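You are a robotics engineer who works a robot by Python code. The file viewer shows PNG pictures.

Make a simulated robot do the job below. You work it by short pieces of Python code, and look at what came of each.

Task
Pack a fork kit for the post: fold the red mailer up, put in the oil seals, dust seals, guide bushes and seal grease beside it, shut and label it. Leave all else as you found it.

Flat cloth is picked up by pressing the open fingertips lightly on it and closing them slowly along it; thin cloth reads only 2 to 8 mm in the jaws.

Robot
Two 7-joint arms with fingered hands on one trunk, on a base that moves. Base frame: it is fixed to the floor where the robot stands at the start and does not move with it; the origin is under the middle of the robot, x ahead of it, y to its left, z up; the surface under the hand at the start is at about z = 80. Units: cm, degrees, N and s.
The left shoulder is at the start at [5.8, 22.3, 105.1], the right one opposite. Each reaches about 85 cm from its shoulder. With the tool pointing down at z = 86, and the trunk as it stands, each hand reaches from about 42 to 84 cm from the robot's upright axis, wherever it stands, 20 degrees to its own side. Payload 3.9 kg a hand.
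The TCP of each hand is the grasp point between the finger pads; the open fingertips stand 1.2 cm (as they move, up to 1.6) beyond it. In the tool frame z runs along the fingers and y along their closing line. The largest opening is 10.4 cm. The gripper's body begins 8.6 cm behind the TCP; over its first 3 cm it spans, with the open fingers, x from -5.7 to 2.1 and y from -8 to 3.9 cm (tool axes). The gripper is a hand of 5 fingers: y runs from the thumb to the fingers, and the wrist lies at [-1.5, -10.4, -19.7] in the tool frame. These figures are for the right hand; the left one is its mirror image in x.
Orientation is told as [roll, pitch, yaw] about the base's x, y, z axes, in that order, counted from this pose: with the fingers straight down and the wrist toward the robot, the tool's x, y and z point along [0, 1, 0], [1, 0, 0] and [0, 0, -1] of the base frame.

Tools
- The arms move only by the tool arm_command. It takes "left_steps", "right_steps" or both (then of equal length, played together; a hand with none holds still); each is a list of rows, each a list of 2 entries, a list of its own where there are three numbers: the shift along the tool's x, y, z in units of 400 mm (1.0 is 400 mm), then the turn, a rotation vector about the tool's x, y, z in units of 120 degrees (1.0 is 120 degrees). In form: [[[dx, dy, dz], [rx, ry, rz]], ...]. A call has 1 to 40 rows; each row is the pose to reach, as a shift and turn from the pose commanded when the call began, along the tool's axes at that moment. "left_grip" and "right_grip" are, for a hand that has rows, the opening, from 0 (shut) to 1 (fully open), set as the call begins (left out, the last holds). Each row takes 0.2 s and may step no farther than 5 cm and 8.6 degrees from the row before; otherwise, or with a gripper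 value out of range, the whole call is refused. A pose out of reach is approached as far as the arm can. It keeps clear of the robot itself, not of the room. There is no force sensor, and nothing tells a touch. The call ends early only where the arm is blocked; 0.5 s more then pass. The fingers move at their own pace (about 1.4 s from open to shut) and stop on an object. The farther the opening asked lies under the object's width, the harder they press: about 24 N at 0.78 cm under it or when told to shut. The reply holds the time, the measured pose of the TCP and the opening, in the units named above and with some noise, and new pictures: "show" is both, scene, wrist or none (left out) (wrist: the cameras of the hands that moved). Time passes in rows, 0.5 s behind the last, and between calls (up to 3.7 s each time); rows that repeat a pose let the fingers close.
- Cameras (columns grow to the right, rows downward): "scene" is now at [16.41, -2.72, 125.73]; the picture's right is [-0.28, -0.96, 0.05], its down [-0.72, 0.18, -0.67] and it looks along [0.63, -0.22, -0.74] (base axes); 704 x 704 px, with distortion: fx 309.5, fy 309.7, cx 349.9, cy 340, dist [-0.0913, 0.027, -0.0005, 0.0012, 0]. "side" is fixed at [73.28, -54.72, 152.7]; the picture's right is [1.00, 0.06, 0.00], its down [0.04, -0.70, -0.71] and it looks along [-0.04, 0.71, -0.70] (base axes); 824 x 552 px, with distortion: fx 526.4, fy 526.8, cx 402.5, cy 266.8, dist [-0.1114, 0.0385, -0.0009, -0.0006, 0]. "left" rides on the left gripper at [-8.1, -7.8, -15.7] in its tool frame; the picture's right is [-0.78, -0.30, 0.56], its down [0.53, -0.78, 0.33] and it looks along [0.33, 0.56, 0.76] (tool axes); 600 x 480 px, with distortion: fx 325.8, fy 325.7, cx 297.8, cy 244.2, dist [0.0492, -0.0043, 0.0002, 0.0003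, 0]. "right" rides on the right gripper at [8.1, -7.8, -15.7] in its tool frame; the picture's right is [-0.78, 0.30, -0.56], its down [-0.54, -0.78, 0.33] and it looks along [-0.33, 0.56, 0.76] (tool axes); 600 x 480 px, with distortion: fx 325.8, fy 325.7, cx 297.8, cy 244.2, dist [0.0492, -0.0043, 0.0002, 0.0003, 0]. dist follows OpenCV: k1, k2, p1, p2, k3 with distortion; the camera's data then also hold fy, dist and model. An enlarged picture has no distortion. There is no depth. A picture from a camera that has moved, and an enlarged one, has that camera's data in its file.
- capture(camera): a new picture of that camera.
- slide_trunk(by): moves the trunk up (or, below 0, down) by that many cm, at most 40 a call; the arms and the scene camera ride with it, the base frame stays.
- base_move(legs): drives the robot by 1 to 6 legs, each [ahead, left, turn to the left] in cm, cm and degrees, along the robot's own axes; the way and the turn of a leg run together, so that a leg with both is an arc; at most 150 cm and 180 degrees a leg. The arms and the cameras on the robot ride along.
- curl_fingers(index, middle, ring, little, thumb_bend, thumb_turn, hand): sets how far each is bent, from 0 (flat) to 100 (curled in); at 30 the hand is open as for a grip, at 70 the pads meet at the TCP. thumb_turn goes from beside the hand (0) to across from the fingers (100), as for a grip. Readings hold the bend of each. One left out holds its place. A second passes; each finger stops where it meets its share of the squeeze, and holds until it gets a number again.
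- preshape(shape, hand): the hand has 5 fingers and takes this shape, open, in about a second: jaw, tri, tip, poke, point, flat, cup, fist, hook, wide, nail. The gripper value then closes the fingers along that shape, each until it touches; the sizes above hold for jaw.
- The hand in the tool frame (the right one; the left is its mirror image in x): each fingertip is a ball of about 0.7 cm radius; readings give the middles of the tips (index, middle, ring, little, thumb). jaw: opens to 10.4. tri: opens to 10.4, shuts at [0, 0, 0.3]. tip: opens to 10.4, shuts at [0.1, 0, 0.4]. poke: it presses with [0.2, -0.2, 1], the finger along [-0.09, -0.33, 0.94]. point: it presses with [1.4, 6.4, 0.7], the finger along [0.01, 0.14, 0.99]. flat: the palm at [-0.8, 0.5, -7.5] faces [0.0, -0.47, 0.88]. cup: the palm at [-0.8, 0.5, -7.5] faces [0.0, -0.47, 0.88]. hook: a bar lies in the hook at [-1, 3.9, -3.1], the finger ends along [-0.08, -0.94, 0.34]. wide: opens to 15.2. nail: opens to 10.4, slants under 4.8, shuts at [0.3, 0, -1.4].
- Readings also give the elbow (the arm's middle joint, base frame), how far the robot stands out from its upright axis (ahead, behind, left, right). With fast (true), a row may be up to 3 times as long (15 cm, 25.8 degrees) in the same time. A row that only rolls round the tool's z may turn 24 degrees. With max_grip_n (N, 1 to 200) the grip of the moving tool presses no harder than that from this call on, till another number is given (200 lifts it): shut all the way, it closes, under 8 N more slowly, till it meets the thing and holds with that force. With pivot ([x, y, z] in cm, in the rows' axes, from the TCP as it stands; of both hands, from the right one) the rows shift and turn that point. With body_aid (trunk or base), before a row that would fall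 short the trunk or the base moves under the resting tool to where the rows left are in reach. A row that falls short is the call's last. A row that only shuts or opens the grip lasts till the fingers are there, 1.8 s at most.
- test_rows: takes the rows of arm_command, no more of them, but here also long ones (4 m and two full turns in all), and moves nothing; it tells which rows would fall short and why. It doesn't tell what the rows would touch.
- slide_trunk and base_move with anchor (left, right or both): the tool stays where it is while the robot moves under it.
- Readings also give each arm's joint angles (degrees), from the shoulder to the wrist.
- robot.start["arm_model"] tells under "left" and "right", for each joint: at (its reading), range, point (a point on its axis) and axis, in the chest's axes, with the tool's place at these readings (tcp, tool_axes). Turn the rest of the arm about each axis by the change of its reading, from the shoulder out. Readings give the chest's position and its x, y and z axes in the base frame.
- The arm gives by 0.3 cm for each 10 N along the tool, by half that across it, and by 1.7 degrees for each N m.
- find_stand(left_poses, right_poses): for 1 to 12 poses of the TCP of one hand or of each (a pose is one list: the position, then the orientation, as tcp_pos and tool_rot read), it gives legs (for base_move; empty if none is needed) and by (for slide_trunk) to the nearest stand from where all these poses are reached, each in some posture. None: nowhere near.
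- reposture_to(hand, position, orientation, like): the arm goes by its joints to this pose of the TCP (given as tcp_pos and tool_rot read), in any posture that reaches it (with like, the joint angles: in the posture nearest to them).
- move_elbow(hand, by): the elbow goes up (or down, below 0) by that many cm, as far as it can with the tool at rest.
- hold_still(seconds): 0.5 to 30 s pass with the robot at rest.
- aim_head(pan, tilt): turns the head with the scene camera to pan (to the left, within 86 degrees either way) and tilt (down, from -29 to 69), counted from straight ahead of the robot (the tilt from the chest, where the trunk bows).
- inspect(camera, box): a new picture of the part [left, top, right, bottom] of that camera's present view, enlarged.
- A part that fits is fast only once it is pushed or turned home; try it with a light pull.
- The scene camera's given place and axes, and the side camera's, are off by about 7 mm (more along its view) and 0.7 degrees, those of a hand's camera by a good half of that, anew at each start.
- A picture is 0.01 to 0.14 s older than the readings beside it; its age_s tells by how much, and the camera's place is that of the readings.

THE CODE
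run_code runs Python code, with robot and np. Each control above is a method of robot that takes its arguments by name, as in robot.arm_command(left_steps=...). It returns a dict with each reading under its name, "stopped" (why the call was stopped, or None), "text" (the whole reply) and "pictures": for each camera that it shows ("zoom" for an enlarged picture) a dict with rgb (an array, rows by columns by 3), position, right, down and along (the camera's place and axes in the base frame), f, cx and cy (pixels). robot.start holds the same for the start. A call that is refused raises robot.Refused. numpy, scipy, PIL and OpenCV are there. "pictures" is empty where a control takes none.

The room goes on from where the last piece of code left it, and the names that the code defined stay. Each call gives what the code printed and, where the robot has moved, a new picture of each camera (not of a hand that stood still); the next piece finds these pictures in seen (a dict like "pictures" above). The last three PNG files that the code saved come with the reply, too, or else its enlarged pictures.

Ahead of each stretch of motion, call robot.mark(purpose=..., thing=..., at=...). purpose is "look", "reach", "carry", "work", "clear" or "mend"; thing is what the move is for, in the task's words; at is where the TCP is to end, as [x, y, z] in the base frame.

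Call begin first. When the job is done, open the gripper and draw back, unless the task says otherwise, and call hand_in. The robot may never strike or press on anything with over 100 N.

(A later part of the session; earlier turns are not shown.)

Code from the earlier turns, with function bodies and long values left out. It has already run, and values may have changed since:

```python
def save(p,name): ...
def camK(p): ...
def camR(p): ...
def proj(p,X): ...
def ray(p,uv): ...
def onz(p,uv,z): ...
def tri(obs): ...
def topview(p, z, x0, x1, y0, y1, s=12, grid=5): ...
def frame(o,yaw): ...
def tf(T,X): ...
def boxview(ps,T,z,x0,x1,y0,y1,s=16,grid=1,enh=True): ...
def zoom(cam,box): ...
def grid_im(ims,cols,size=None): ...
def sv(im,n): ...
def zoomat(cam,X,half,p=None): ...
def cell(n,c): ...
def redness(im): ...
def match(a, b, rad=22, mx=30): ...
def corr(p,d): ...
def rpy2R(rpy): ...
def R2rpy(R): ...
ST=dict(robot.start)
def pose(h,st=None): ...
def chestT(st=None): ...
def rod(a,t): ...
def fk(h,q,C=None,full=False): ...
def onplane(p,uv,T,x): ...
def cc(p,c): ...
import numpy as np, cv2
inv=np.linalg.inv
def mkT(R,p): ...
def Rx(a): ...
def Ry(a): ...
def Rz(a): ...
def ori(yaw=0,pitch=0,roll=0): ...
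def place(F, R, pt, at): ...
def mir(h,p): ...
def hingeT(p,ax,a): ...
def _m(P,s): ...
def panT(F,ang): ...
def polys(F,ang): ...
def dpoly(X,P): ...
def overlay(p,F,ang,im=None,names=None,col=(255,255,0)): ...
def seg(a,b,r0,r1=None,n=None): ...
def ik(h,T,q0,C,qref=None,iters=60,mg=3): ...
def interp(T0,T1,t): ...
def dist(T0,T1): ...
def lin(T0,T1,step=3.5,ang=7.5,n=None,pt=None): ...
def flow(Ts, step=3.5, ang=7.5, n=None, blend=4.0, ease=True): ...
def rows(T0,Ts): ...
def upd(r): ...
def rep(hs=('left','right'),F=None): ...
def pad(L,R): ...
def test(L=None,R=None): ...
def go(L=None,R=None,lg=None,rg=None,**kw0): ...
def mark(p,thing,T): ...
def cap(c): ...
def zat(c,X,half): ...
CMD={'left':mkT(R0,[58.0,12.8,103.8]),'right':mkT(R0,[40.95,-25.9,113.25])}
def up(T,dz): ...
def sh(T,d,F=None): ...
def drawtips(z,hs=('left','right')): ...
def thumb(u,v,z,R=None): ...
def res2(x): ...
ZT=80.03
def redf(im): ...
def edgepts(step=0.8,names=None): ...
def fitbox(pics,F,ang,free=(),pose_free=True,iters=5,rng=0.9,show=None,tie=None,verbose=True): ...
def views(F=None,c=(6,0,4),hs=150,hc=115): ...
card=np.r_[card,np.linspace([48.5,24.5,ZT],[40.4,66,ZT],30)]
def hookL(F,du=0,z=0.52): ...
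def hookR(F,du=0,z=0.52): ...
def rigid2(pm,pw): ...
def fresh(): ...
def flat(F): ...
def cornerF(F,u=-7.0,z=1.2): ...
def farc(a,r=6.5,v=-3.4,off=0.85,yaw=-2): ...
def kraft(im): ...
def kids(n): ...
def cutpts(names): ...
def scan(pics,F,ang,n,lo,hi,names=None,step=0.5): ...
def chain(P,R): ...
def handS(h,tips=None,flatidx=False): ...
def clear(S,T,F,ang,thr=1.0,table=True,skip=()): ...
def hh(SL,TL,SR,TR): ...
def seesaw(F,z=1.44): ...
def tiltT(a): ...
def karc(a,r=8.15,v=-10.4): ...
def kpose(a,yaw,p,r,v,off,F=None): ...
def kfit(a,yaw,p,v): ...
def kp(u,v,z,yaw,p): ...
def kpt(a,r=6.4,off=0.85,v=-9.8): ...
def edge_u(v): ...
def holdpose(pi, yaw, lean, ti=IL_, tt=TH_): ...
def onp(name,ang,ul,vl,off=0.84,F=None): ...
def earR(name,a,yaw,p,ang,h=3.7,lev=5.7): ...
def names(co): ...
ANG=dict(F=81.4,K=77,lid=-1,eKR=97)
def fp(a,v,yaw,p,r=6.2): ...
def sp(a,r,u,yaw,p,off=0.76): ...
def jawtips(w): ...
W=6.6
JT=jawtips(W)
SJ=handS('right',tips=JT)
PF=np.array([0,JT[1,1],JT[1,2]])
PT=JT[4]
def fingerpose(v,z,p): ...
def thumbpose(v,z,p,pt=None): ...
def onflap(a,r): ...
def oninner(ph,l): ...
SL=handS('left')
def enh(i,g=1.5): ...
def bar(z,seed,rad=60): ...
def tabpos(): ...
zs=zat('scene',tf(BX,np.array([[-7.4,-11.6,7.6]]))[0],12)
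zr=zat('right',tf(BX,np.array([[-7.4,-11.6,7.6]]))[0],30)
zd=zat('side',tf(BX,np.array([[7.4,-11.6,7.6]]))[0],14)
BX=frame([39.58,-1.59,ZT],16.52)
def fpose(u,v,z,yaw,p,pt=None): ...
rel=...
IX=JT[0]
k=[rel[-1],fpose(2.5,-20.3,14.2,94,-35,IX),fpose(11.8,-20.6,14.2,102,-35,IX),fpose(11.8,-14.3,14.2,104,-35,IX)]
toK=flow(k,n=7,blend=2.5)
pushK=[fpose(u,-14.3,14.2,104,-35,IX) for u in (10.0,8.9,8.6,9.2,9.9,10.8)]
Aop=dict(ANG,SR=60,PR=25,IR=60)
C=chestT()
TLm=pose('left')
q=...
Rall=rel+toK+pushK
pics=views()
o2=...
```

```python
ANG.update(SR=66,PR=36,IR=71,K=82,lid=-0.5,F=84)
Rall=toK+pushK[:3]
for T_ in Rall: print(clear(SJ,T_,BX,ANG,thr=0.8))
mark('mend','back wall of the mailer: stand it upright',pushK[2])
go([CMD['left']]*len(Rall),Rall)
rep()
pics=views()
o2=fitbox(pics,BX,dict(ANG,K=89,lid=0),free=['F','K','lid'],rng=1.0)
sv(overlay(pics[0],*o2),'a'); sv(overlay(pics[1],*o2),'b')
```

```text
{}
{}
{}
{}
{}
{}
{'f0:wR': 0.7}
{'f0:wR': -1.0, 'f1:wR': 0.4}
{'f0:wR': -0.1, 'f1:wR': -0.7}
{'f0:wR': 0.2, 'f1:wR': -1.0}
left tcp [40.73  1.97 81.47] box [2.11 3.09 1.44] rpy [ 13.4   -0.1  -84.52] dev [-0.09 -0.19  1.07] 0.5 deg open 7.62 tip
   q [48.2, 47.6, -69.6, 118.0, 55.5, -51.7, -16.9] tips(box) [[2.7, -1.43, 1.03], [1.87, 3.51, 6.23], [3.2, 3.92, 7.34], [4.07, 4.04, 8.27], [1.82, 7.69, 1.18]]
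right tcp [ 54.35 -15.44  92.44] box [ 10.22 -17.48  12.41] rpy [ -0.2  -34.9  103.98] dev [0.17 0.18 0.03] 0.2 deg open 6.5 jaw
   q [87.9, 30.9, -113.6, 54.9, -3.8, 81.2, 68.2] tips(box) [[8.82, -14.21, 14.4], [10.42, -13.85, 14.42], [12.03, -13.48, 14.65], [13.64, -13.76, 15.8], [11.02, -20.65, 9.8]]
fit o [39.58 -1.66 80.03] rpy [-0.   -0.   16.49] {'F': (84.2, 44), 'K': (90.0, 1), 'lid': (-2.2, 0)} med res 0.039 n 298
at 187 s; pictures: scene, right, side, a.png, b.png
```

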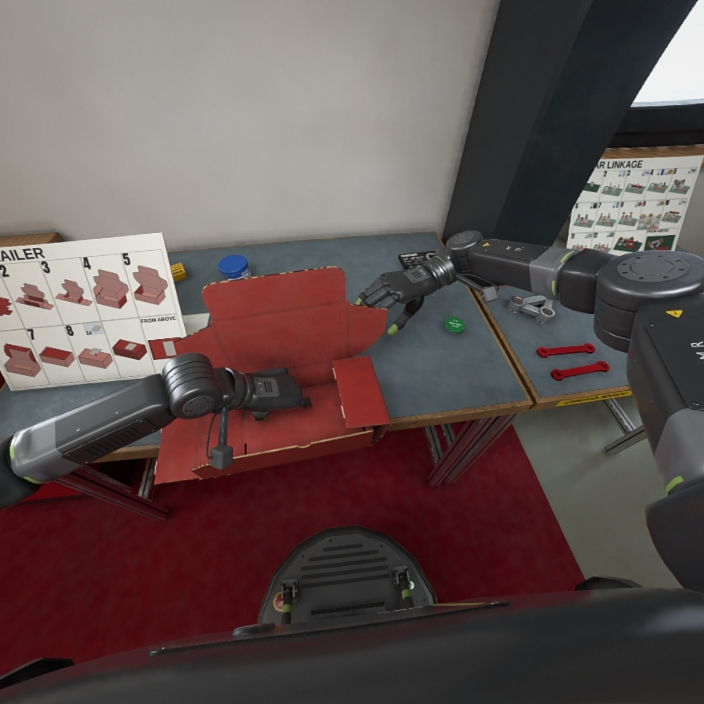

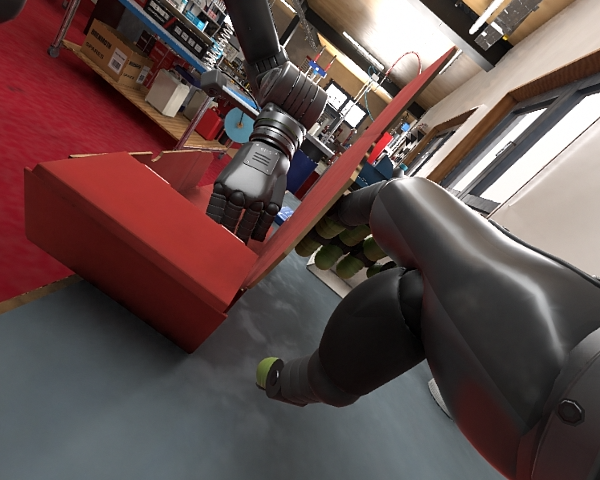

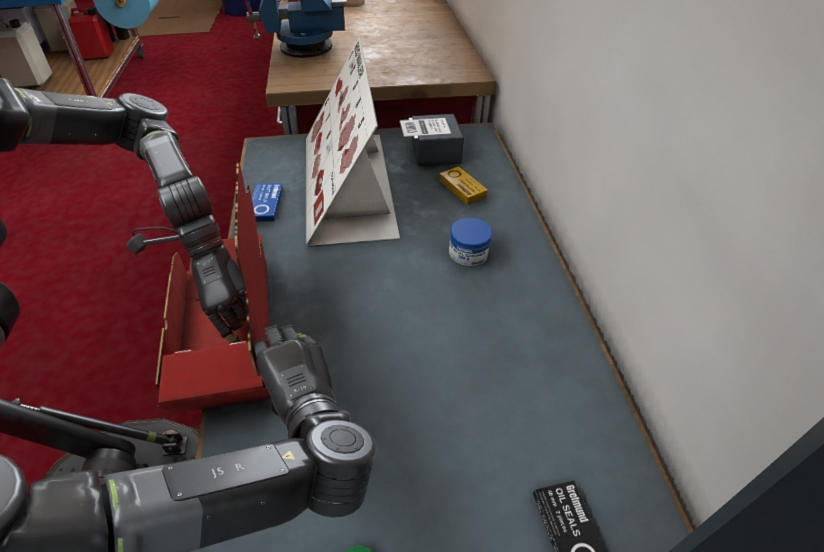

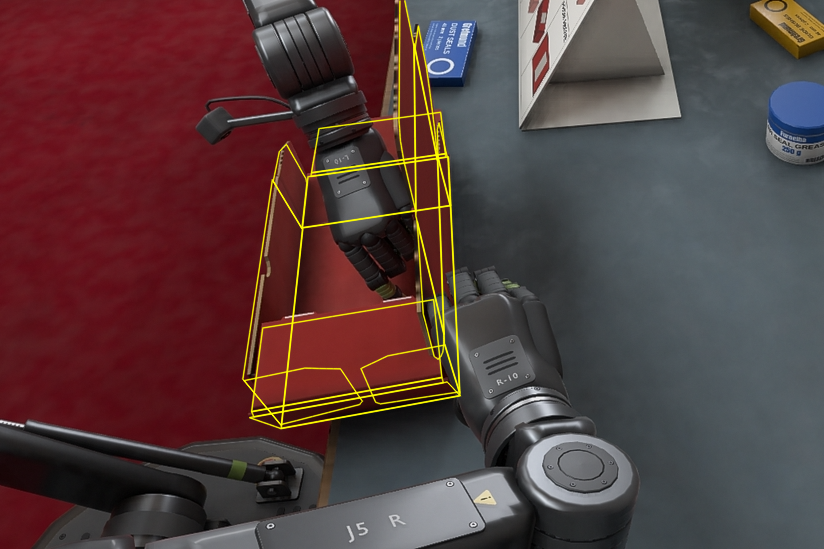

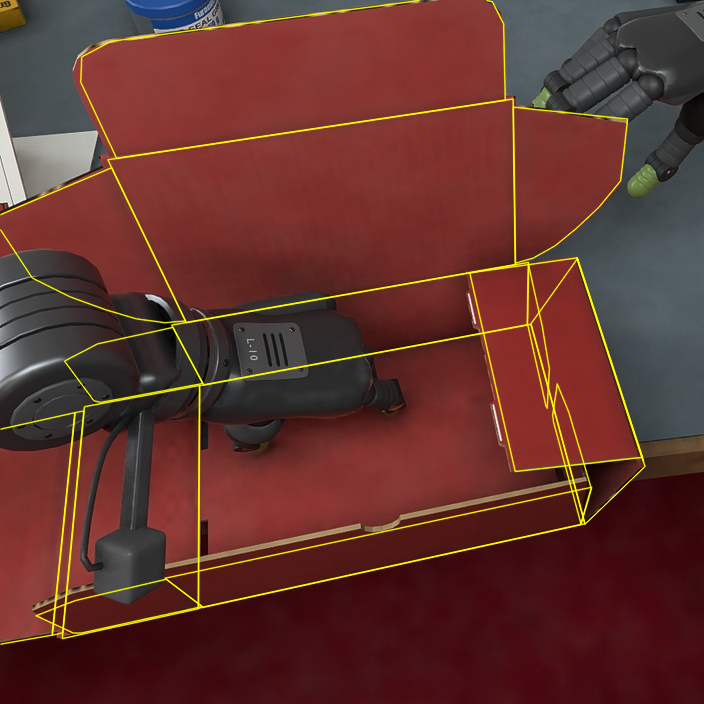

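```python
JT=np.array(ST['right_fingertips']); print(np.round(JT,2)); SJ=handS('right',tips=JT); LT=JT[3]
off=[fpose(u,-14.3,14.2,104,-35,IX) for u in (9.0,9.5,10.1)]
k=[off[-1],fpose(11.0,-20.6,14.0,101,-35,IX),fpose(4,-21.2,13.5,94,-34,IX),fpose(-10.5,-15.0,10.5,78,-31,LT),fpose(-10.8,-9.8,6.3,72,-30,LT)]
toF=flow(k,n=11,blend=2.5)
pushF=[fpose(u,-9.8,6.3,72,-30,LT) for u in (-9.3,-8.55,-8.35)]
Rall=off+toF+pushF
A=dict(ANG,K=86.5,lid=-1)
q=np.array(ST['right_joint angles']); C=chestT()
for T_ in Rall:
    q,e=ik('right',T_,q,C)[:2]
    print(np.round(tf(inv(BX)@T_,np.array([IX,LT])),1).tolist(),clear(SJ,T_,BX,A if not any(T_ is x for x in pushF[1:]) else dict(A,F=91),thr=0.8),np.round(q),round(float(e),2))
```

```text
[[ 0.57  4.02  0.37]
 [-1.07  4.    0.34]
 [-2.72  4.11  0.14]
 [-4.22  4.22 -1.18]
 [-0.01 -4.18  0.27]]
[[9.0, -14.3, 14.2], [13.9, -13.9, 15.8]] {'f0:wR': -0.8, 'f1:wR': 0.7} [  85.   31. -107.   52.   -9.   83.   71.] 0.0
[[9.5, -14.3, 14.2], [14.4, -13.9, 15.8]] {'f0:wR': -0.3} [  83.   30. -103.   50.  -12.   85.   72.] 0.0
[[10.1, -14.3, 14.2], [15.0, -13.9, 15.8]] {'f0:wR': 0.3} [  82.   29. -100.   47.  -14.   86.   73.] 0.0
[[10.4, -16.7, 14.1], [15.3, -16.5, 15.7]] {'f0:wR': 0.7} [ 81.  30. -98.  44. -15.  89.  73.] 0.0
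[[9.9, -20.4, 13.9], [14.8, -20.4, 15.5]] {} [ 80.  35. -97.  46. -16.  89.  72.] 0.0
[[6.1, -21.0, 13.6], [11.0, -21.3, 15.2]] {} [ 79.  47. -96.  66. -18.  78.  75.] 0.0
[[2.3, -20.5, 13.1], [7.1, -21.0, 14.7]] {} [ 77.  56. -94.  81. -20.  68.  78.] 0.0
[[-1.3, -19.0, 12.2], [3.5, -19.8, 13.8]] {} [ 74.  63. -93.  94. -22.  59.  79.] 0.0
[[-4.9, -17.5, 11.4], [-0.1, -18.5, 12.9]] {} [ 70.  68. -93. 105. -25.  50.  80.] 0.0
[[-8.4, -16.0, 10.5], [-3.7, -17.3, 12.1]] {} [ 66.  73. -93. 115. -27.  41.  81.] 0.0
[[-12.0, -14.5, 9.6], [-7.4, -16.1, 11.2]] {} [ 61.  77. -93. 124. -30.  32.  80.] 0.0
[[-14.9, -12.4, 8.2], [-10.3, -14.2, 9.8]] {} [ 55.  79. -94. 131. -33.  22.  79.] 0.0
[[-15.1, -9.1, 5.8], [-10.7, -11.2, 7.4]] {} [ 53.  73. -99. 132. -38.   9.  81.] 0.0
[[-15.2, -7.7, 4.7], [-10.8, -9.8, 6.3]] {} [  54.   69. -102.  132.  -40.    4.   82.] 0.0
[[-13.7, -7.7, 4.7], [-9.3, -9.8, 6.3]] {'f3:F': -0.1, 'f3:eFR': 0.6} [  55.   68. -102.  130.  -40.    5.   85.] 0.0
[[-12.9, -7.7, 4.7], [-8.6, -9.8, 6.3]] {'f3:F': 0.1, 'f3:eFR': 0.7, 'f3:IR': 0.5} [  56.   67. -102.  129.  -41.    5.   86.] 0.0
[[-12.7, -7.7, 4.7], [-8.4, -9.8, 6.3]] {'f3:F': -0.1, 'f3:eFR': 0.6, 'f3:IR': 0.3} [  56.   67. -101.  129.  -42.    6.   88.] 0.0
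at 187 s; pictures: none, as the robot has not moved
```

```python
mark('mend','front wall of the mailer: stand it upright',pushF[-1])
go([CMD['left']]*len(Rall),Rall)
rep()
pics=views()
o2=fitbox(pics,BX,dict(ANG,K=86,lid=-1,F=90),free=['F','K','lid'],rng=1.0)
sv(overlay(pics[0],*o2),'a'); sv(overlay(pics[1],*o2),'b')
```

```text
left tcp [40.72  1.96 81.45] box [2.1  3.08 1.42] rpy [ 13.5   -0.1  -84.32] dev [-0.11 -0.2   1.05] 0.5 deg open 7.45 tip
   q [48.6, 47.6, -69.4, 118.4, 55.2, -52.4, -16.3] tips(box) [[2.7, -1.43, 1.01], [1.84, 3.5, 6.21], [3.18, 3.92, 7.32], [4.04, 4.04, 8.25], [1.9, 7.64, 1.2]]
right tcp [ 30.05 -16.29  83.14] box [-13.32 -11.38   3.11] rpy [ -0.3  -30.    72.28] dev [-0.01  0.03 -0.06] 0.3 deg open 6.5 jaw
   q [63.9, 65.9, -110.3, 129.3, -1.5, 3.7, 48.1] tips(box) [[-12.74, -7.72, 4.8], [-11.19, -8.25, 4.82], [-9.62, -8.76, 5.06], [-8.44, -9.87, 6.22], [-14.37, -14.71, 0.79]]
fit o [39.57 -1.69 80.03] rpy [ 0.   -0.   16.42] {'F': (88.7, 40), 'K': (82.8, 14), 'lid': (6.3, 12)} med res 0.036 n 319
at 192 s; pictures: scene, right, side, a.png, b.png
```

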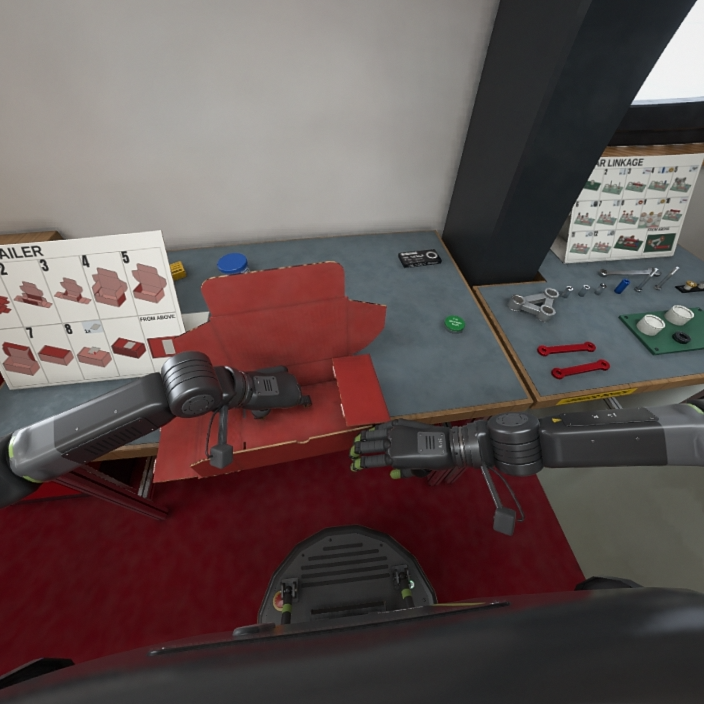

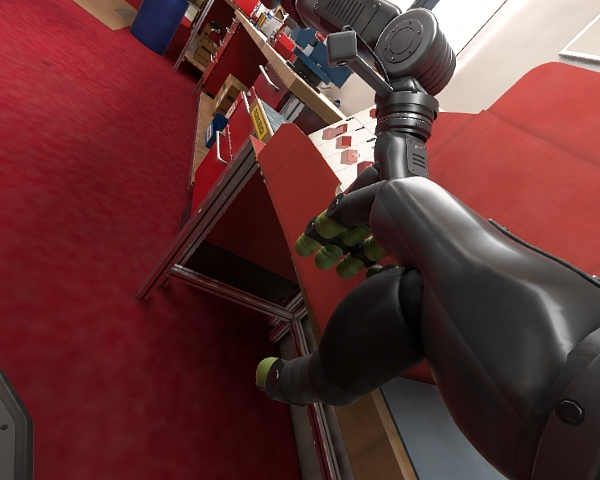

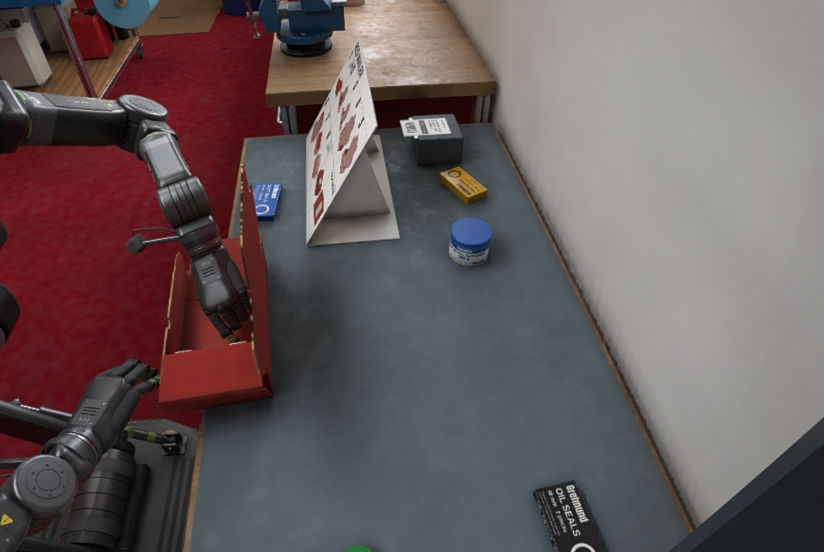

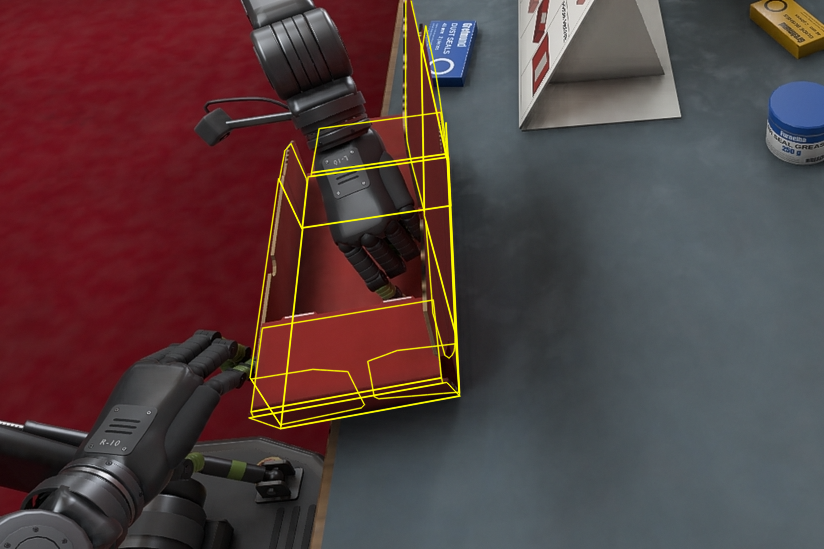

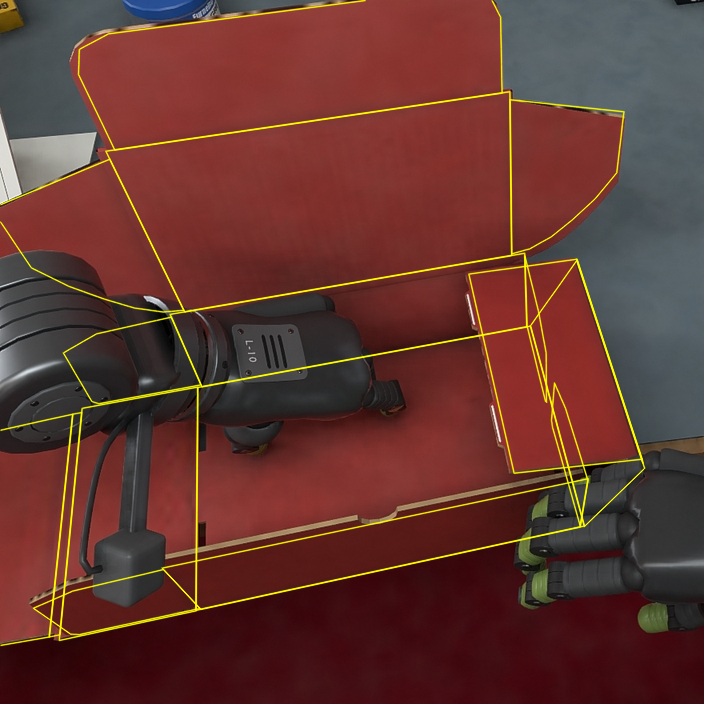

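```python
BX=frame([39.58,-1.65,ZT],16.46)
A=dict(ANG,F=89,K=83,lid=6)
zs=zat('scene',tf(BX,np.array([[8,-11.6,6]]))[0],28); zs2=zat('scene',tf(BX,np.array([[8,16,6]]))[0],36); zd=zat('side',tf(BX,np.array([[7.4,-11.6,6]]))[0],40); zl=zat('left',tf(BX,np.array([[6,-11.6,5]]))[0],90)
ims=[]
for z in (zs,zs2,zd,zl):
    z2=dict(z,rgb=enh(z['rgb']))
    im=overlay(z2,BX,A,names=['K','eKR','eKL'])
    im=overlay(z2,BX,dict(A,K=87),im=im,names=['K','eKR','eKL'],col=(0,255,255))
    ims.append(im)
sv(np.concatenate(ims[:2],1),'a'); sv(ims[2],'b'); sv(ims[3],'c')
print(scan(pics,BX,A,'K',75,95,names=['K','eKR','eKL']))
```

```text
K [(88.5, 0.026), (82.0, 0.001)]
[(88.5, 0.026), (82.0, 0.001)]
at 192 s; pictures: a.png, b.png, c.png
```

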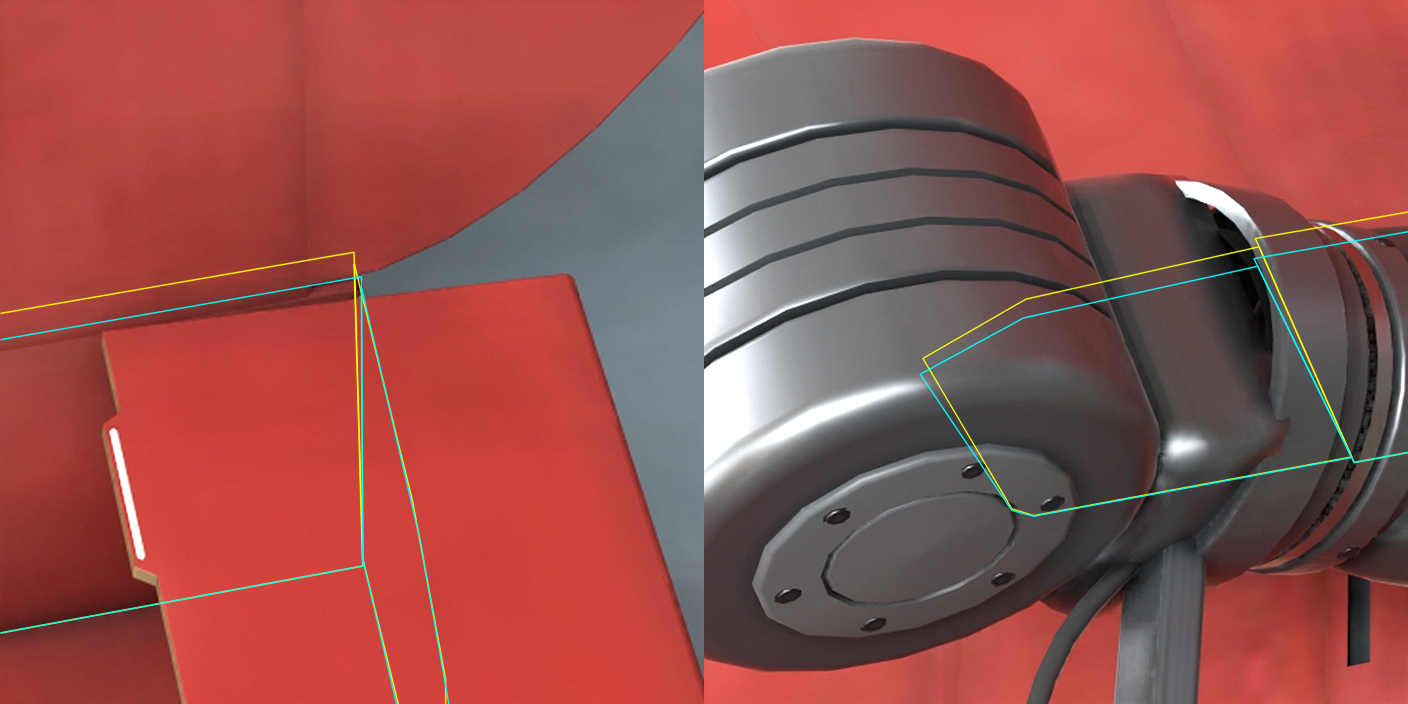

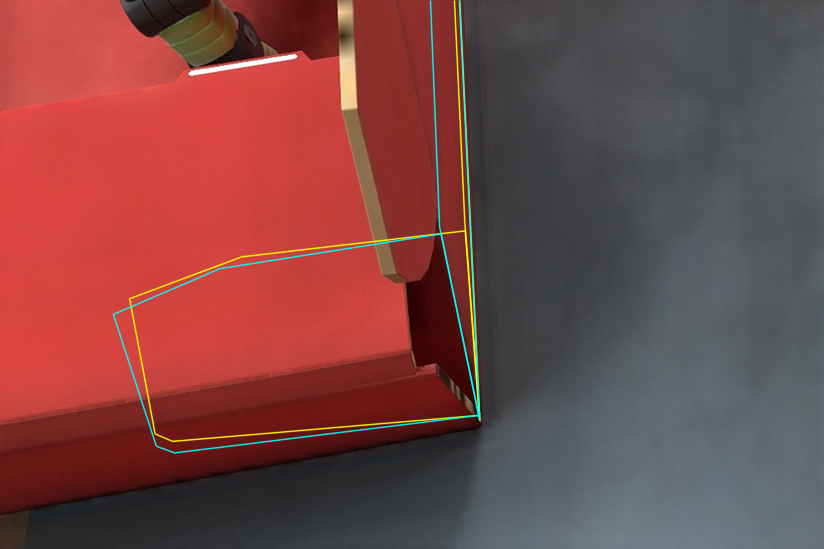

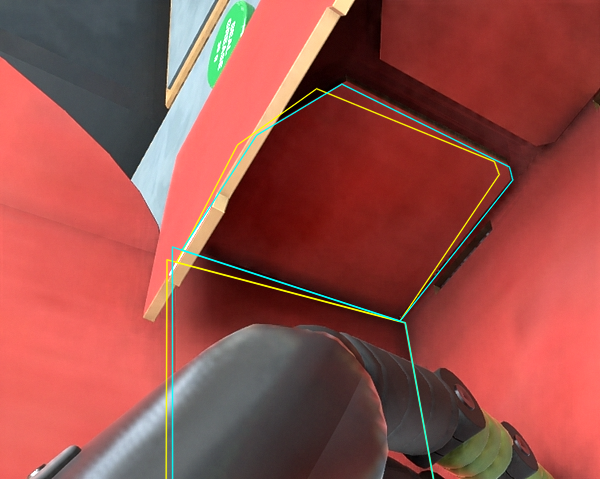

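```python
ANG.update(F=89,K=88,lid=-0.5)
JT=jawtips(W); SJ=handS('right',tips=JT); PF=np.array([0,JT[1,1],JT[1,2]]); PT=JT[4]
k=[CMD['right'],fpose(-10.2,-11.0,7.4,73,-30,LT),fpose(-8.5,-12.5,11.5,80,-34),fpose(-2.5,-13.0,12.2,88,-38),thumbpose(-16.0,4.7,-42)]
Rp=flow(k,n=8,blend=2.0)+[thumbpose(-14.3,4.6,-34),thumbpose(-13.2,4.8,-26),thumbpose(-13.0,4.7,-19)]
As=[ANG]*8+[dict(ANG,SR=76),dict(ANG,SR=88),dict(ANG,SR=90,PR=40,IR=72)]
q=np.array(ST['right_joint angles']); C=chestT()
for T_,A in zip(Rp,As):
    q,e=ik('right',T_,q,C)[:2]
    print(np.round(tf(inv(BX)@T_,np.array([PF,PT])),1).tolist(),clear(SJ,T_,BX,A,thr=0.6),np.round(q),round(float(e),2))
R2=[thumbpose(-13.0,z,p,jawtips(w)[4]) for w,p,z in [(5.3,-12,4.3),(4.5,-7,3.7),(4.5,-5,3.4)]]
for T_,w in zip(R2,(5.3,4.5,4.5)): print(np.round(tf(inv(BX)@T_,jawtips(w)[[1,4]]),1).tolist())
mark('work','right inner flap of the mailer',R2[-1])
go([CMD['left']]*len(Rp),Rp)
go([CMD['left']]*len(R2),R2,rg=4.0/10.4)
rep()
print(np.round(ST['right_fingertips'],2),ST['right_bend'])
TABG=[-4,-6.6,2.4]; X,zl,zs=tabpos()
zs=zat('scene',tf(BX,np.array([[-7.4,-11.6,7.6]]))[0],12); zr=zat('right',tf(BX,np.array([[-7.4,-11.6,7.6]]))[0],30)
sv(enh(zs['rgb'],1.6),'a'); sv(enh(zr['rgb'],1.9),'b')
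```

```text
[[-13.4, -8.7, 5.4], [-15.5, -15.5, 1.5]] {} [  68.   70. -114.  132.   -6.    6.   52.] 0.0
[[-12.3, -10.2, 7.5], [-14.1, -16.9, 3.5]] {} [  74.   72. -115.  130.  -15.   13.   65.] 0.0
[[-10.4, -11.3, 9.5], [-11.9, -18.0, 5.2]] {} [  75.   73. -110.  127.  -20.   21.   74.] 0.0
[[-8.4, -12.3, 11.2], [-9.6, -19.0, 6.8]] {} [  74.   72. -104.  122.  -21.   29.   77.] 0.0
[[-5.7, -12.7, 11.8], [-6.5, -19.3, 7.2]] {} [ 72.  67. -99. 114. -20.  38.  77.] 0.0
[[-3.0, -12.7, 12.0], [-3.4, -19.2, 7.1]] {} [ 71.  62. -95. 105. -18.  45.  76.] 0.0
[[-1.7, -10.8, 10.7], [-1.7, -17.1, 5.5]] {} [ 67.  56. -92.  98. -17.  48.  73.] 0.0
[[-1.3, -9.9, 10.0], [-1.3, -16.0, 4.7]] {} [ 64.  54. -90.  96. -17.  49.  72.] 0.0
[[-1.3, -7.5, 9.0], [-1.3, -14.3, 4.6]] {'f0:IR': 0.3, 'f1:IR': 0.2, 'thumb:SR': 0.1} [ 70.  51. -95. 100. -26.  41.  83.] 0.0
[[-1.3, -5.9, 8.2], [-1.3, -13.2, 4.8]] {'f0:IR': 0.6, 'f1:IR': 0.5, 'thumb:eFR': 0.6, 'thumb:SR': 0.0} [  77.   48. -101.  104.  -36.   35.   96.] 0.0
[[-1.3, -5.3, 7.2], [-1.3, -13.0, 4.7]] {'f0:IR': 0.5, 'f1:IR': 0.4, 'thumb:eFR': 0.4, 'thumb:SR': -0.0, 'thumb:PR': 0.5} [  83.   46. -105.  106.  -46.   33.  108.] 0.0
[[-0.2, -6.3, 5.6], [-1.3, -13.0, 4.3]]
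[[-0.2, -7.0, 4.3], [-1.3, -13.0, 3.7]]
[[-0.2, -7.0, 3.8], [-1.3, -13.0, 3.4]]
left tcp [40.81  1.96 81.44] box [2.2  3.11 1.41] rpy [ 13.5   -0.2  -84.46] dev [-0.02 -0.23  1.04] 0.6 deg open 7.63 tip
   q [48.2, 47.6, -69.6, 117.9, 55.5, -51.7, -16.9] tips(box) [[2.75, -1.23, 1.06], [1.94, 3.55, 6.2], [3.28, 3.96, 7.31], [4.14, 4.08, 8.24], [1.95, 7.74, 1.07]]
right tcp [ 41.28 -11.73  84.23] box [ -1.23 -10.15   4.2 ] rpy [-0.3  -4.6  90.04] dev [ 0.07 -0.14  0.04] 0.5 deg open 3.66 jaw
   q [110.4, 25.2, -143.2, 106.6, -7.4, 17.1, 84.1] tips(box) [[-1.81, -7.86, 4.06], [-0.21, -7.8, 4.08], [1.35, -8.1, 4.29], [2.96, -8.03, 5.64], [-1.24, -12.83, 3.71]]
[[ 0.58  2.27  0.32]
 [-1.02  2.33  0.31]
 [-2.58  2.05  0.09]
 [-4.19  2.22 -1.24]
 [ 0.02 -2.71  0.27]] [59.0, 58.0, 60.0, 60.0, 54.0, 100.0]
tab [-3.91 -7.18  2.02] [0.06 0.06] len px 129 117
at 197 s; pictures: scene, right, side, a.png, b.png
```

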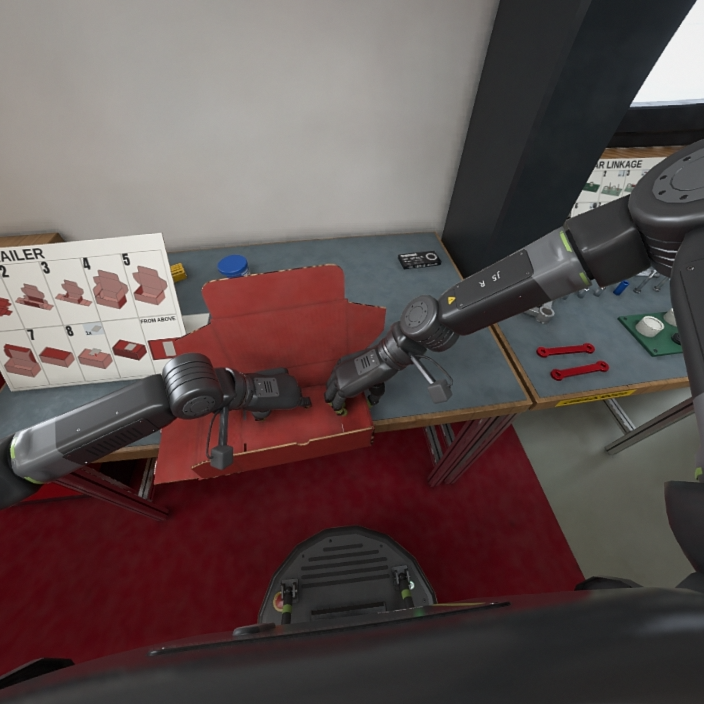

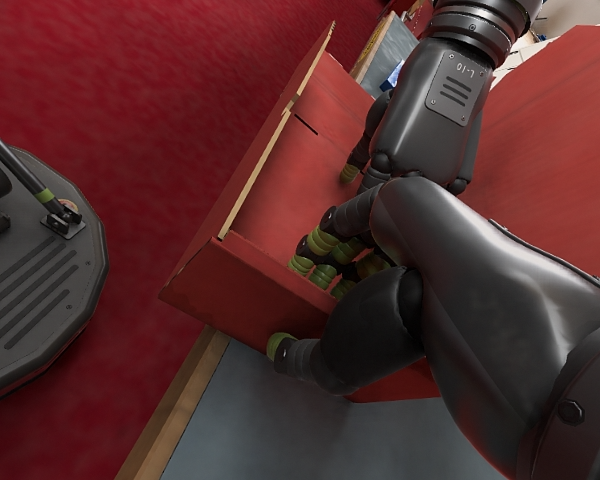

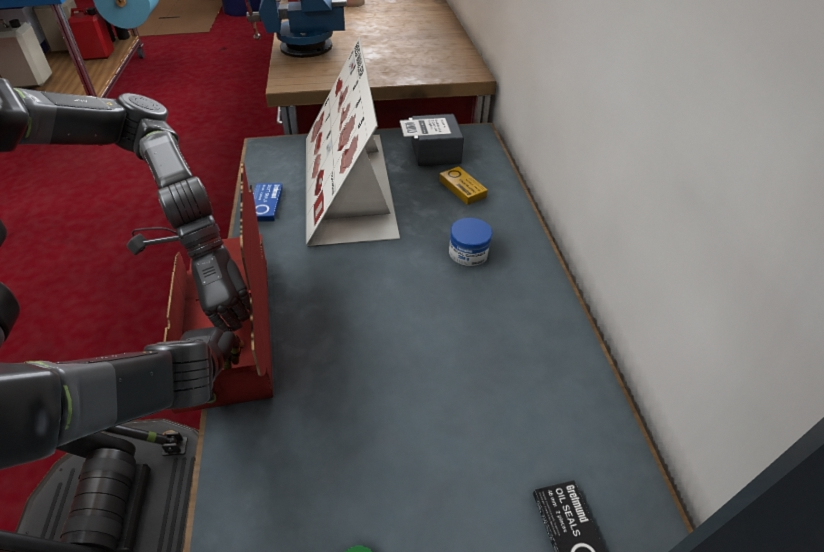

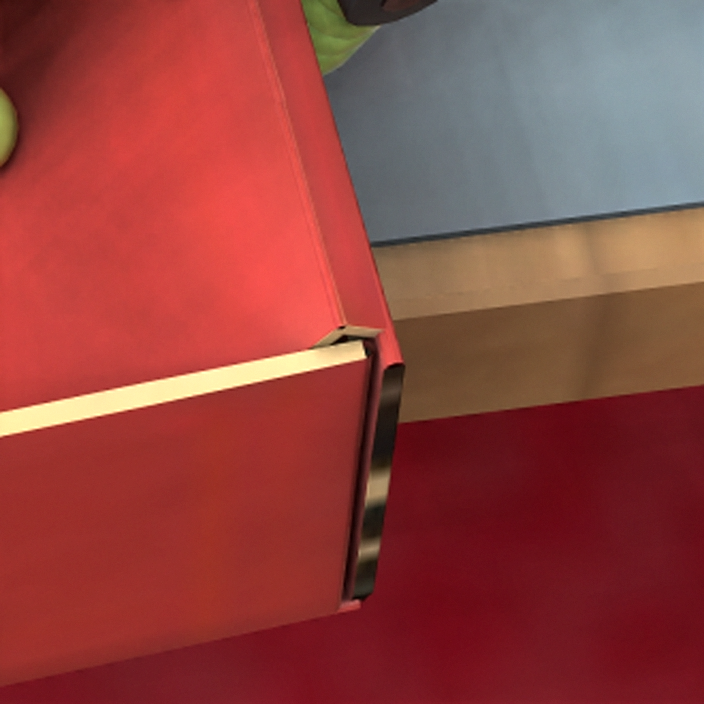

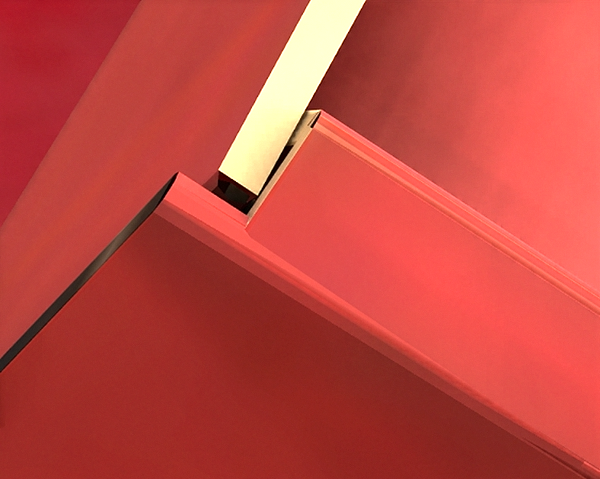

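```python
R3=[thumbpose(-13.0,z,p,jawtips(w)[4]) for w,p,z in [(2.9,-4,2.9),(2.1,-4,2.5),(2.1,-4,2.4)]]
go([CMD['left']]*len(R3),R3,rg=1.8/10.4)
rep()
print(np.round(ST['right_fingertips'],2),ST['right_bend'])
TABG=[-4,-9.0,1.0]
zs=zat('scene',tf(BX,np.array([[-7.4,-11.6,7.6]]))[0],12); zr=zat('right',tf(BX,np.array([[-7.4,-11.6,7.6]]))[0],30)
sv(enh(zs['rgb'],1.6),'a'); sv(enh(zat('left',tf(BX,np.array([[0,-10,2]]))[0],120)['rgb']),'b')
try: X,zl,zs=tabpos()
except Exception as e: print(e)
```

```text
left tcp [40.85  1.94 81.44] box [2.24 3.08 1.41] rpy [ 13.5   -0.1  -84.36] dev [ 0.01 -0.26  1.04] 0.6 deg open 7.58 tip
   q [48.2, 47.6, -69.6, 117.9, 55.4, -51.6, -16.8] tips(box) [[2.79, -1.26, 1.05], [1.98, 3.51, 6.2], [3.31, 3.92, 7.31], [4.17, 4.04, 8.24], [1.86, 7.65, 1.12]]
right tcp [ 41.56 -12.9   83.19] box [ -1.29 -11.35   3.16] rpy [-0.3  -3.9  90.04] dev [ 0.01 -0.17  0.23] 0.3 deg open 2.18 jaw
   q [109.4, 26.2, -144.2, 105.8, -8.1, 17.4, 83.0] tips(box) [[-1.83, -10.5, 3.09], [-0.21, -10.24, 3.11], [1.4, -9.85, 3.36], [2.94, -10.0, 4.46], [-1.21, -12.64, 3.13]]
[[ 0.54  0.84  0.12]
 [-1.08  1.1   0.13]
 [-2.69  1.51 -0.08]
 [-4.24  1.43 -1.18]
 [-0.08 -1.29 -0.06]] [71.0, 69.0, 65.0, 66.0, 61.0, 100.0]
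tab [-3.06 -9.64  1.18] [1.91 1.91] len px 0 4
at 198 s; pictures: scene, right, side, a.png, b.png
```

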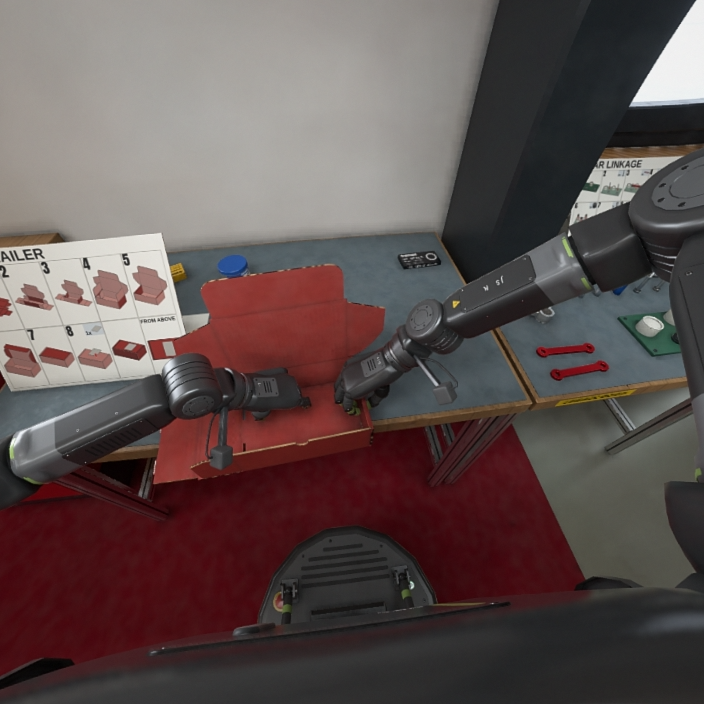

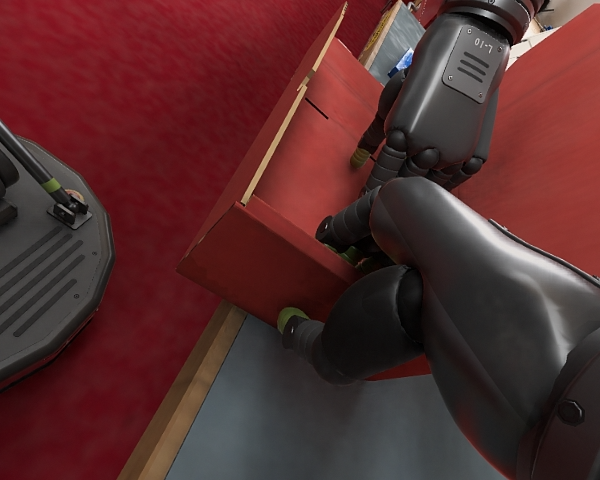

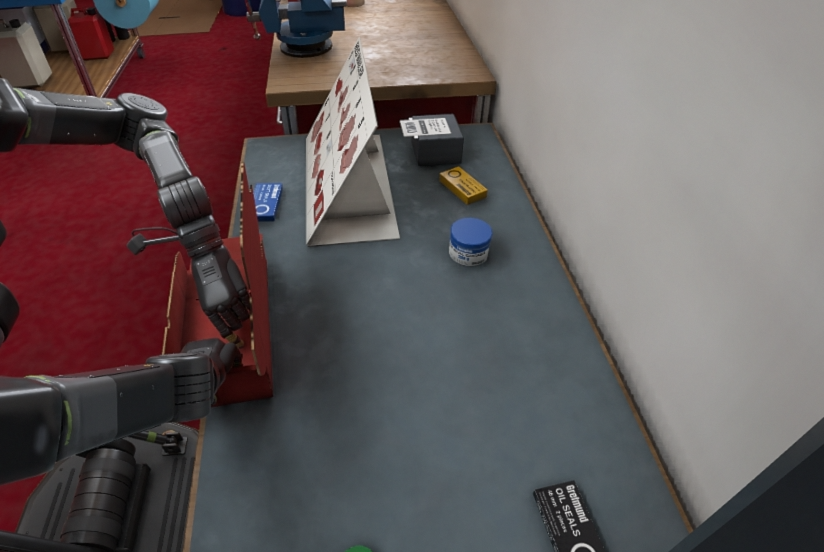

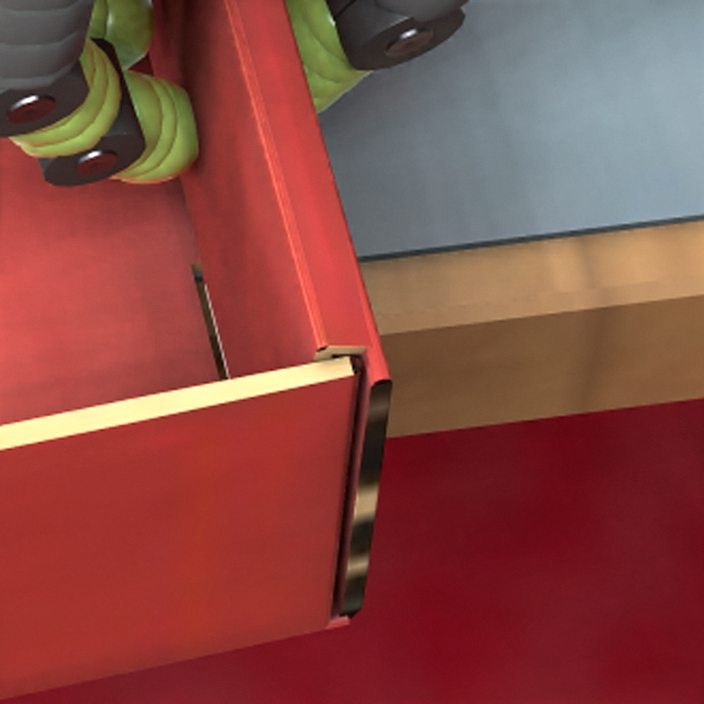

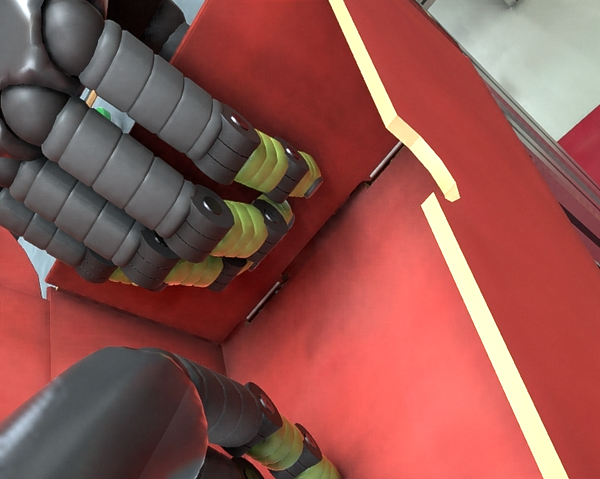

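```python
ANG.update(SR=90,PR=90,IR=90,eFR=90,eKR=90)
zA=zat('side',np.array([36,38.5,81.5]),42); zB=zat('scene',np.array([36,38.5,81.5]),50)
def grid(z,step=50):
    im=z['rgb'].copy()
    for x in range(0,im.shape[1],step):
        cv2.line(im,(x,0),(x,6),(255,255,0),1); cv2.putText(im,str(x),(x+2,16),0,0.33,(255,255,0),1)
    for y in range(0,im.shape[0],step):
        cv2.line(im,(0,y),(6,y),(255,255,0),1); cv2.putText(im,str(y),(8,y+4),0,0.33,(255,255,0),1)
    return im
sv(grid(zA),'a'); sv(grid(zB),'b')
print(card)
```

```text
[[48.5  24.5  80.03]
 [49.49 24.7  80.03]
 [50.48 24.9  80.03]
 [51.47 25.1  80.03]
 [52.46 25.3  80.03]
 [53.45 25.5  80.03]
 [54.44 25.7  80.03]
 [55.43 25.9  80.03]
 [56.42 26.1  80.03]
 [57.41 26.3  80.03]
 [58.39 26.5  80.03]
 [59.38 26.7  80.03]
 [60.37 26.9  80.03]
 [61.36 27.1  80.03]
 [62.35 27.3  80.03]
 [63.34 27.5  80.03]
 [64.33 27.7  80.03]
 [65.32 27.9  80.03]
 [66.31 28.1  80.03]
 [67.3  28.3  80.03]
 [48.5  24.5  80.03]
 [48.22 25.93 80.03]
 [47.94 27.36 80.03]
 [47.66 28.79 80.03]
 [47.38 30.22 80.03]
 [47.1  31.66 80.03]
 [46.82 33.09 80.03]
 [46.54 34.52 80.03]
 [46.27 35.95 80.03]
 [45.99 37.38 80.03]
 [45.71 38.81 80.03]
 [45.43 40.24 80.03]
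 [45.15 41.67 80.03]
 [44.87 43.1  80.03]
 [44.59 44.53 80.03]
 [44.31 45.97 80.03]
 [44.03 47.4  80.03]
 [43.75 48.83 80.03]
 [43.47 50.26 80.03]
 [43.19 51.69 80.03]
 [42.91 53.12 80.03]
 [42.63 54.55 80.03]
 [42.36 55.98 80.03]
 [42.08 57.41 80.03]
 [41.8  58.84 80.03]
 [41.52 60.28 80.03]
 [41.24 61.71 80.03]
 [40.96 63.14 80.03]
 [40.68 64.57 80.03]
 [40.4  66.   80.03]]
at 198 s; pictures: a.png, b.png
```

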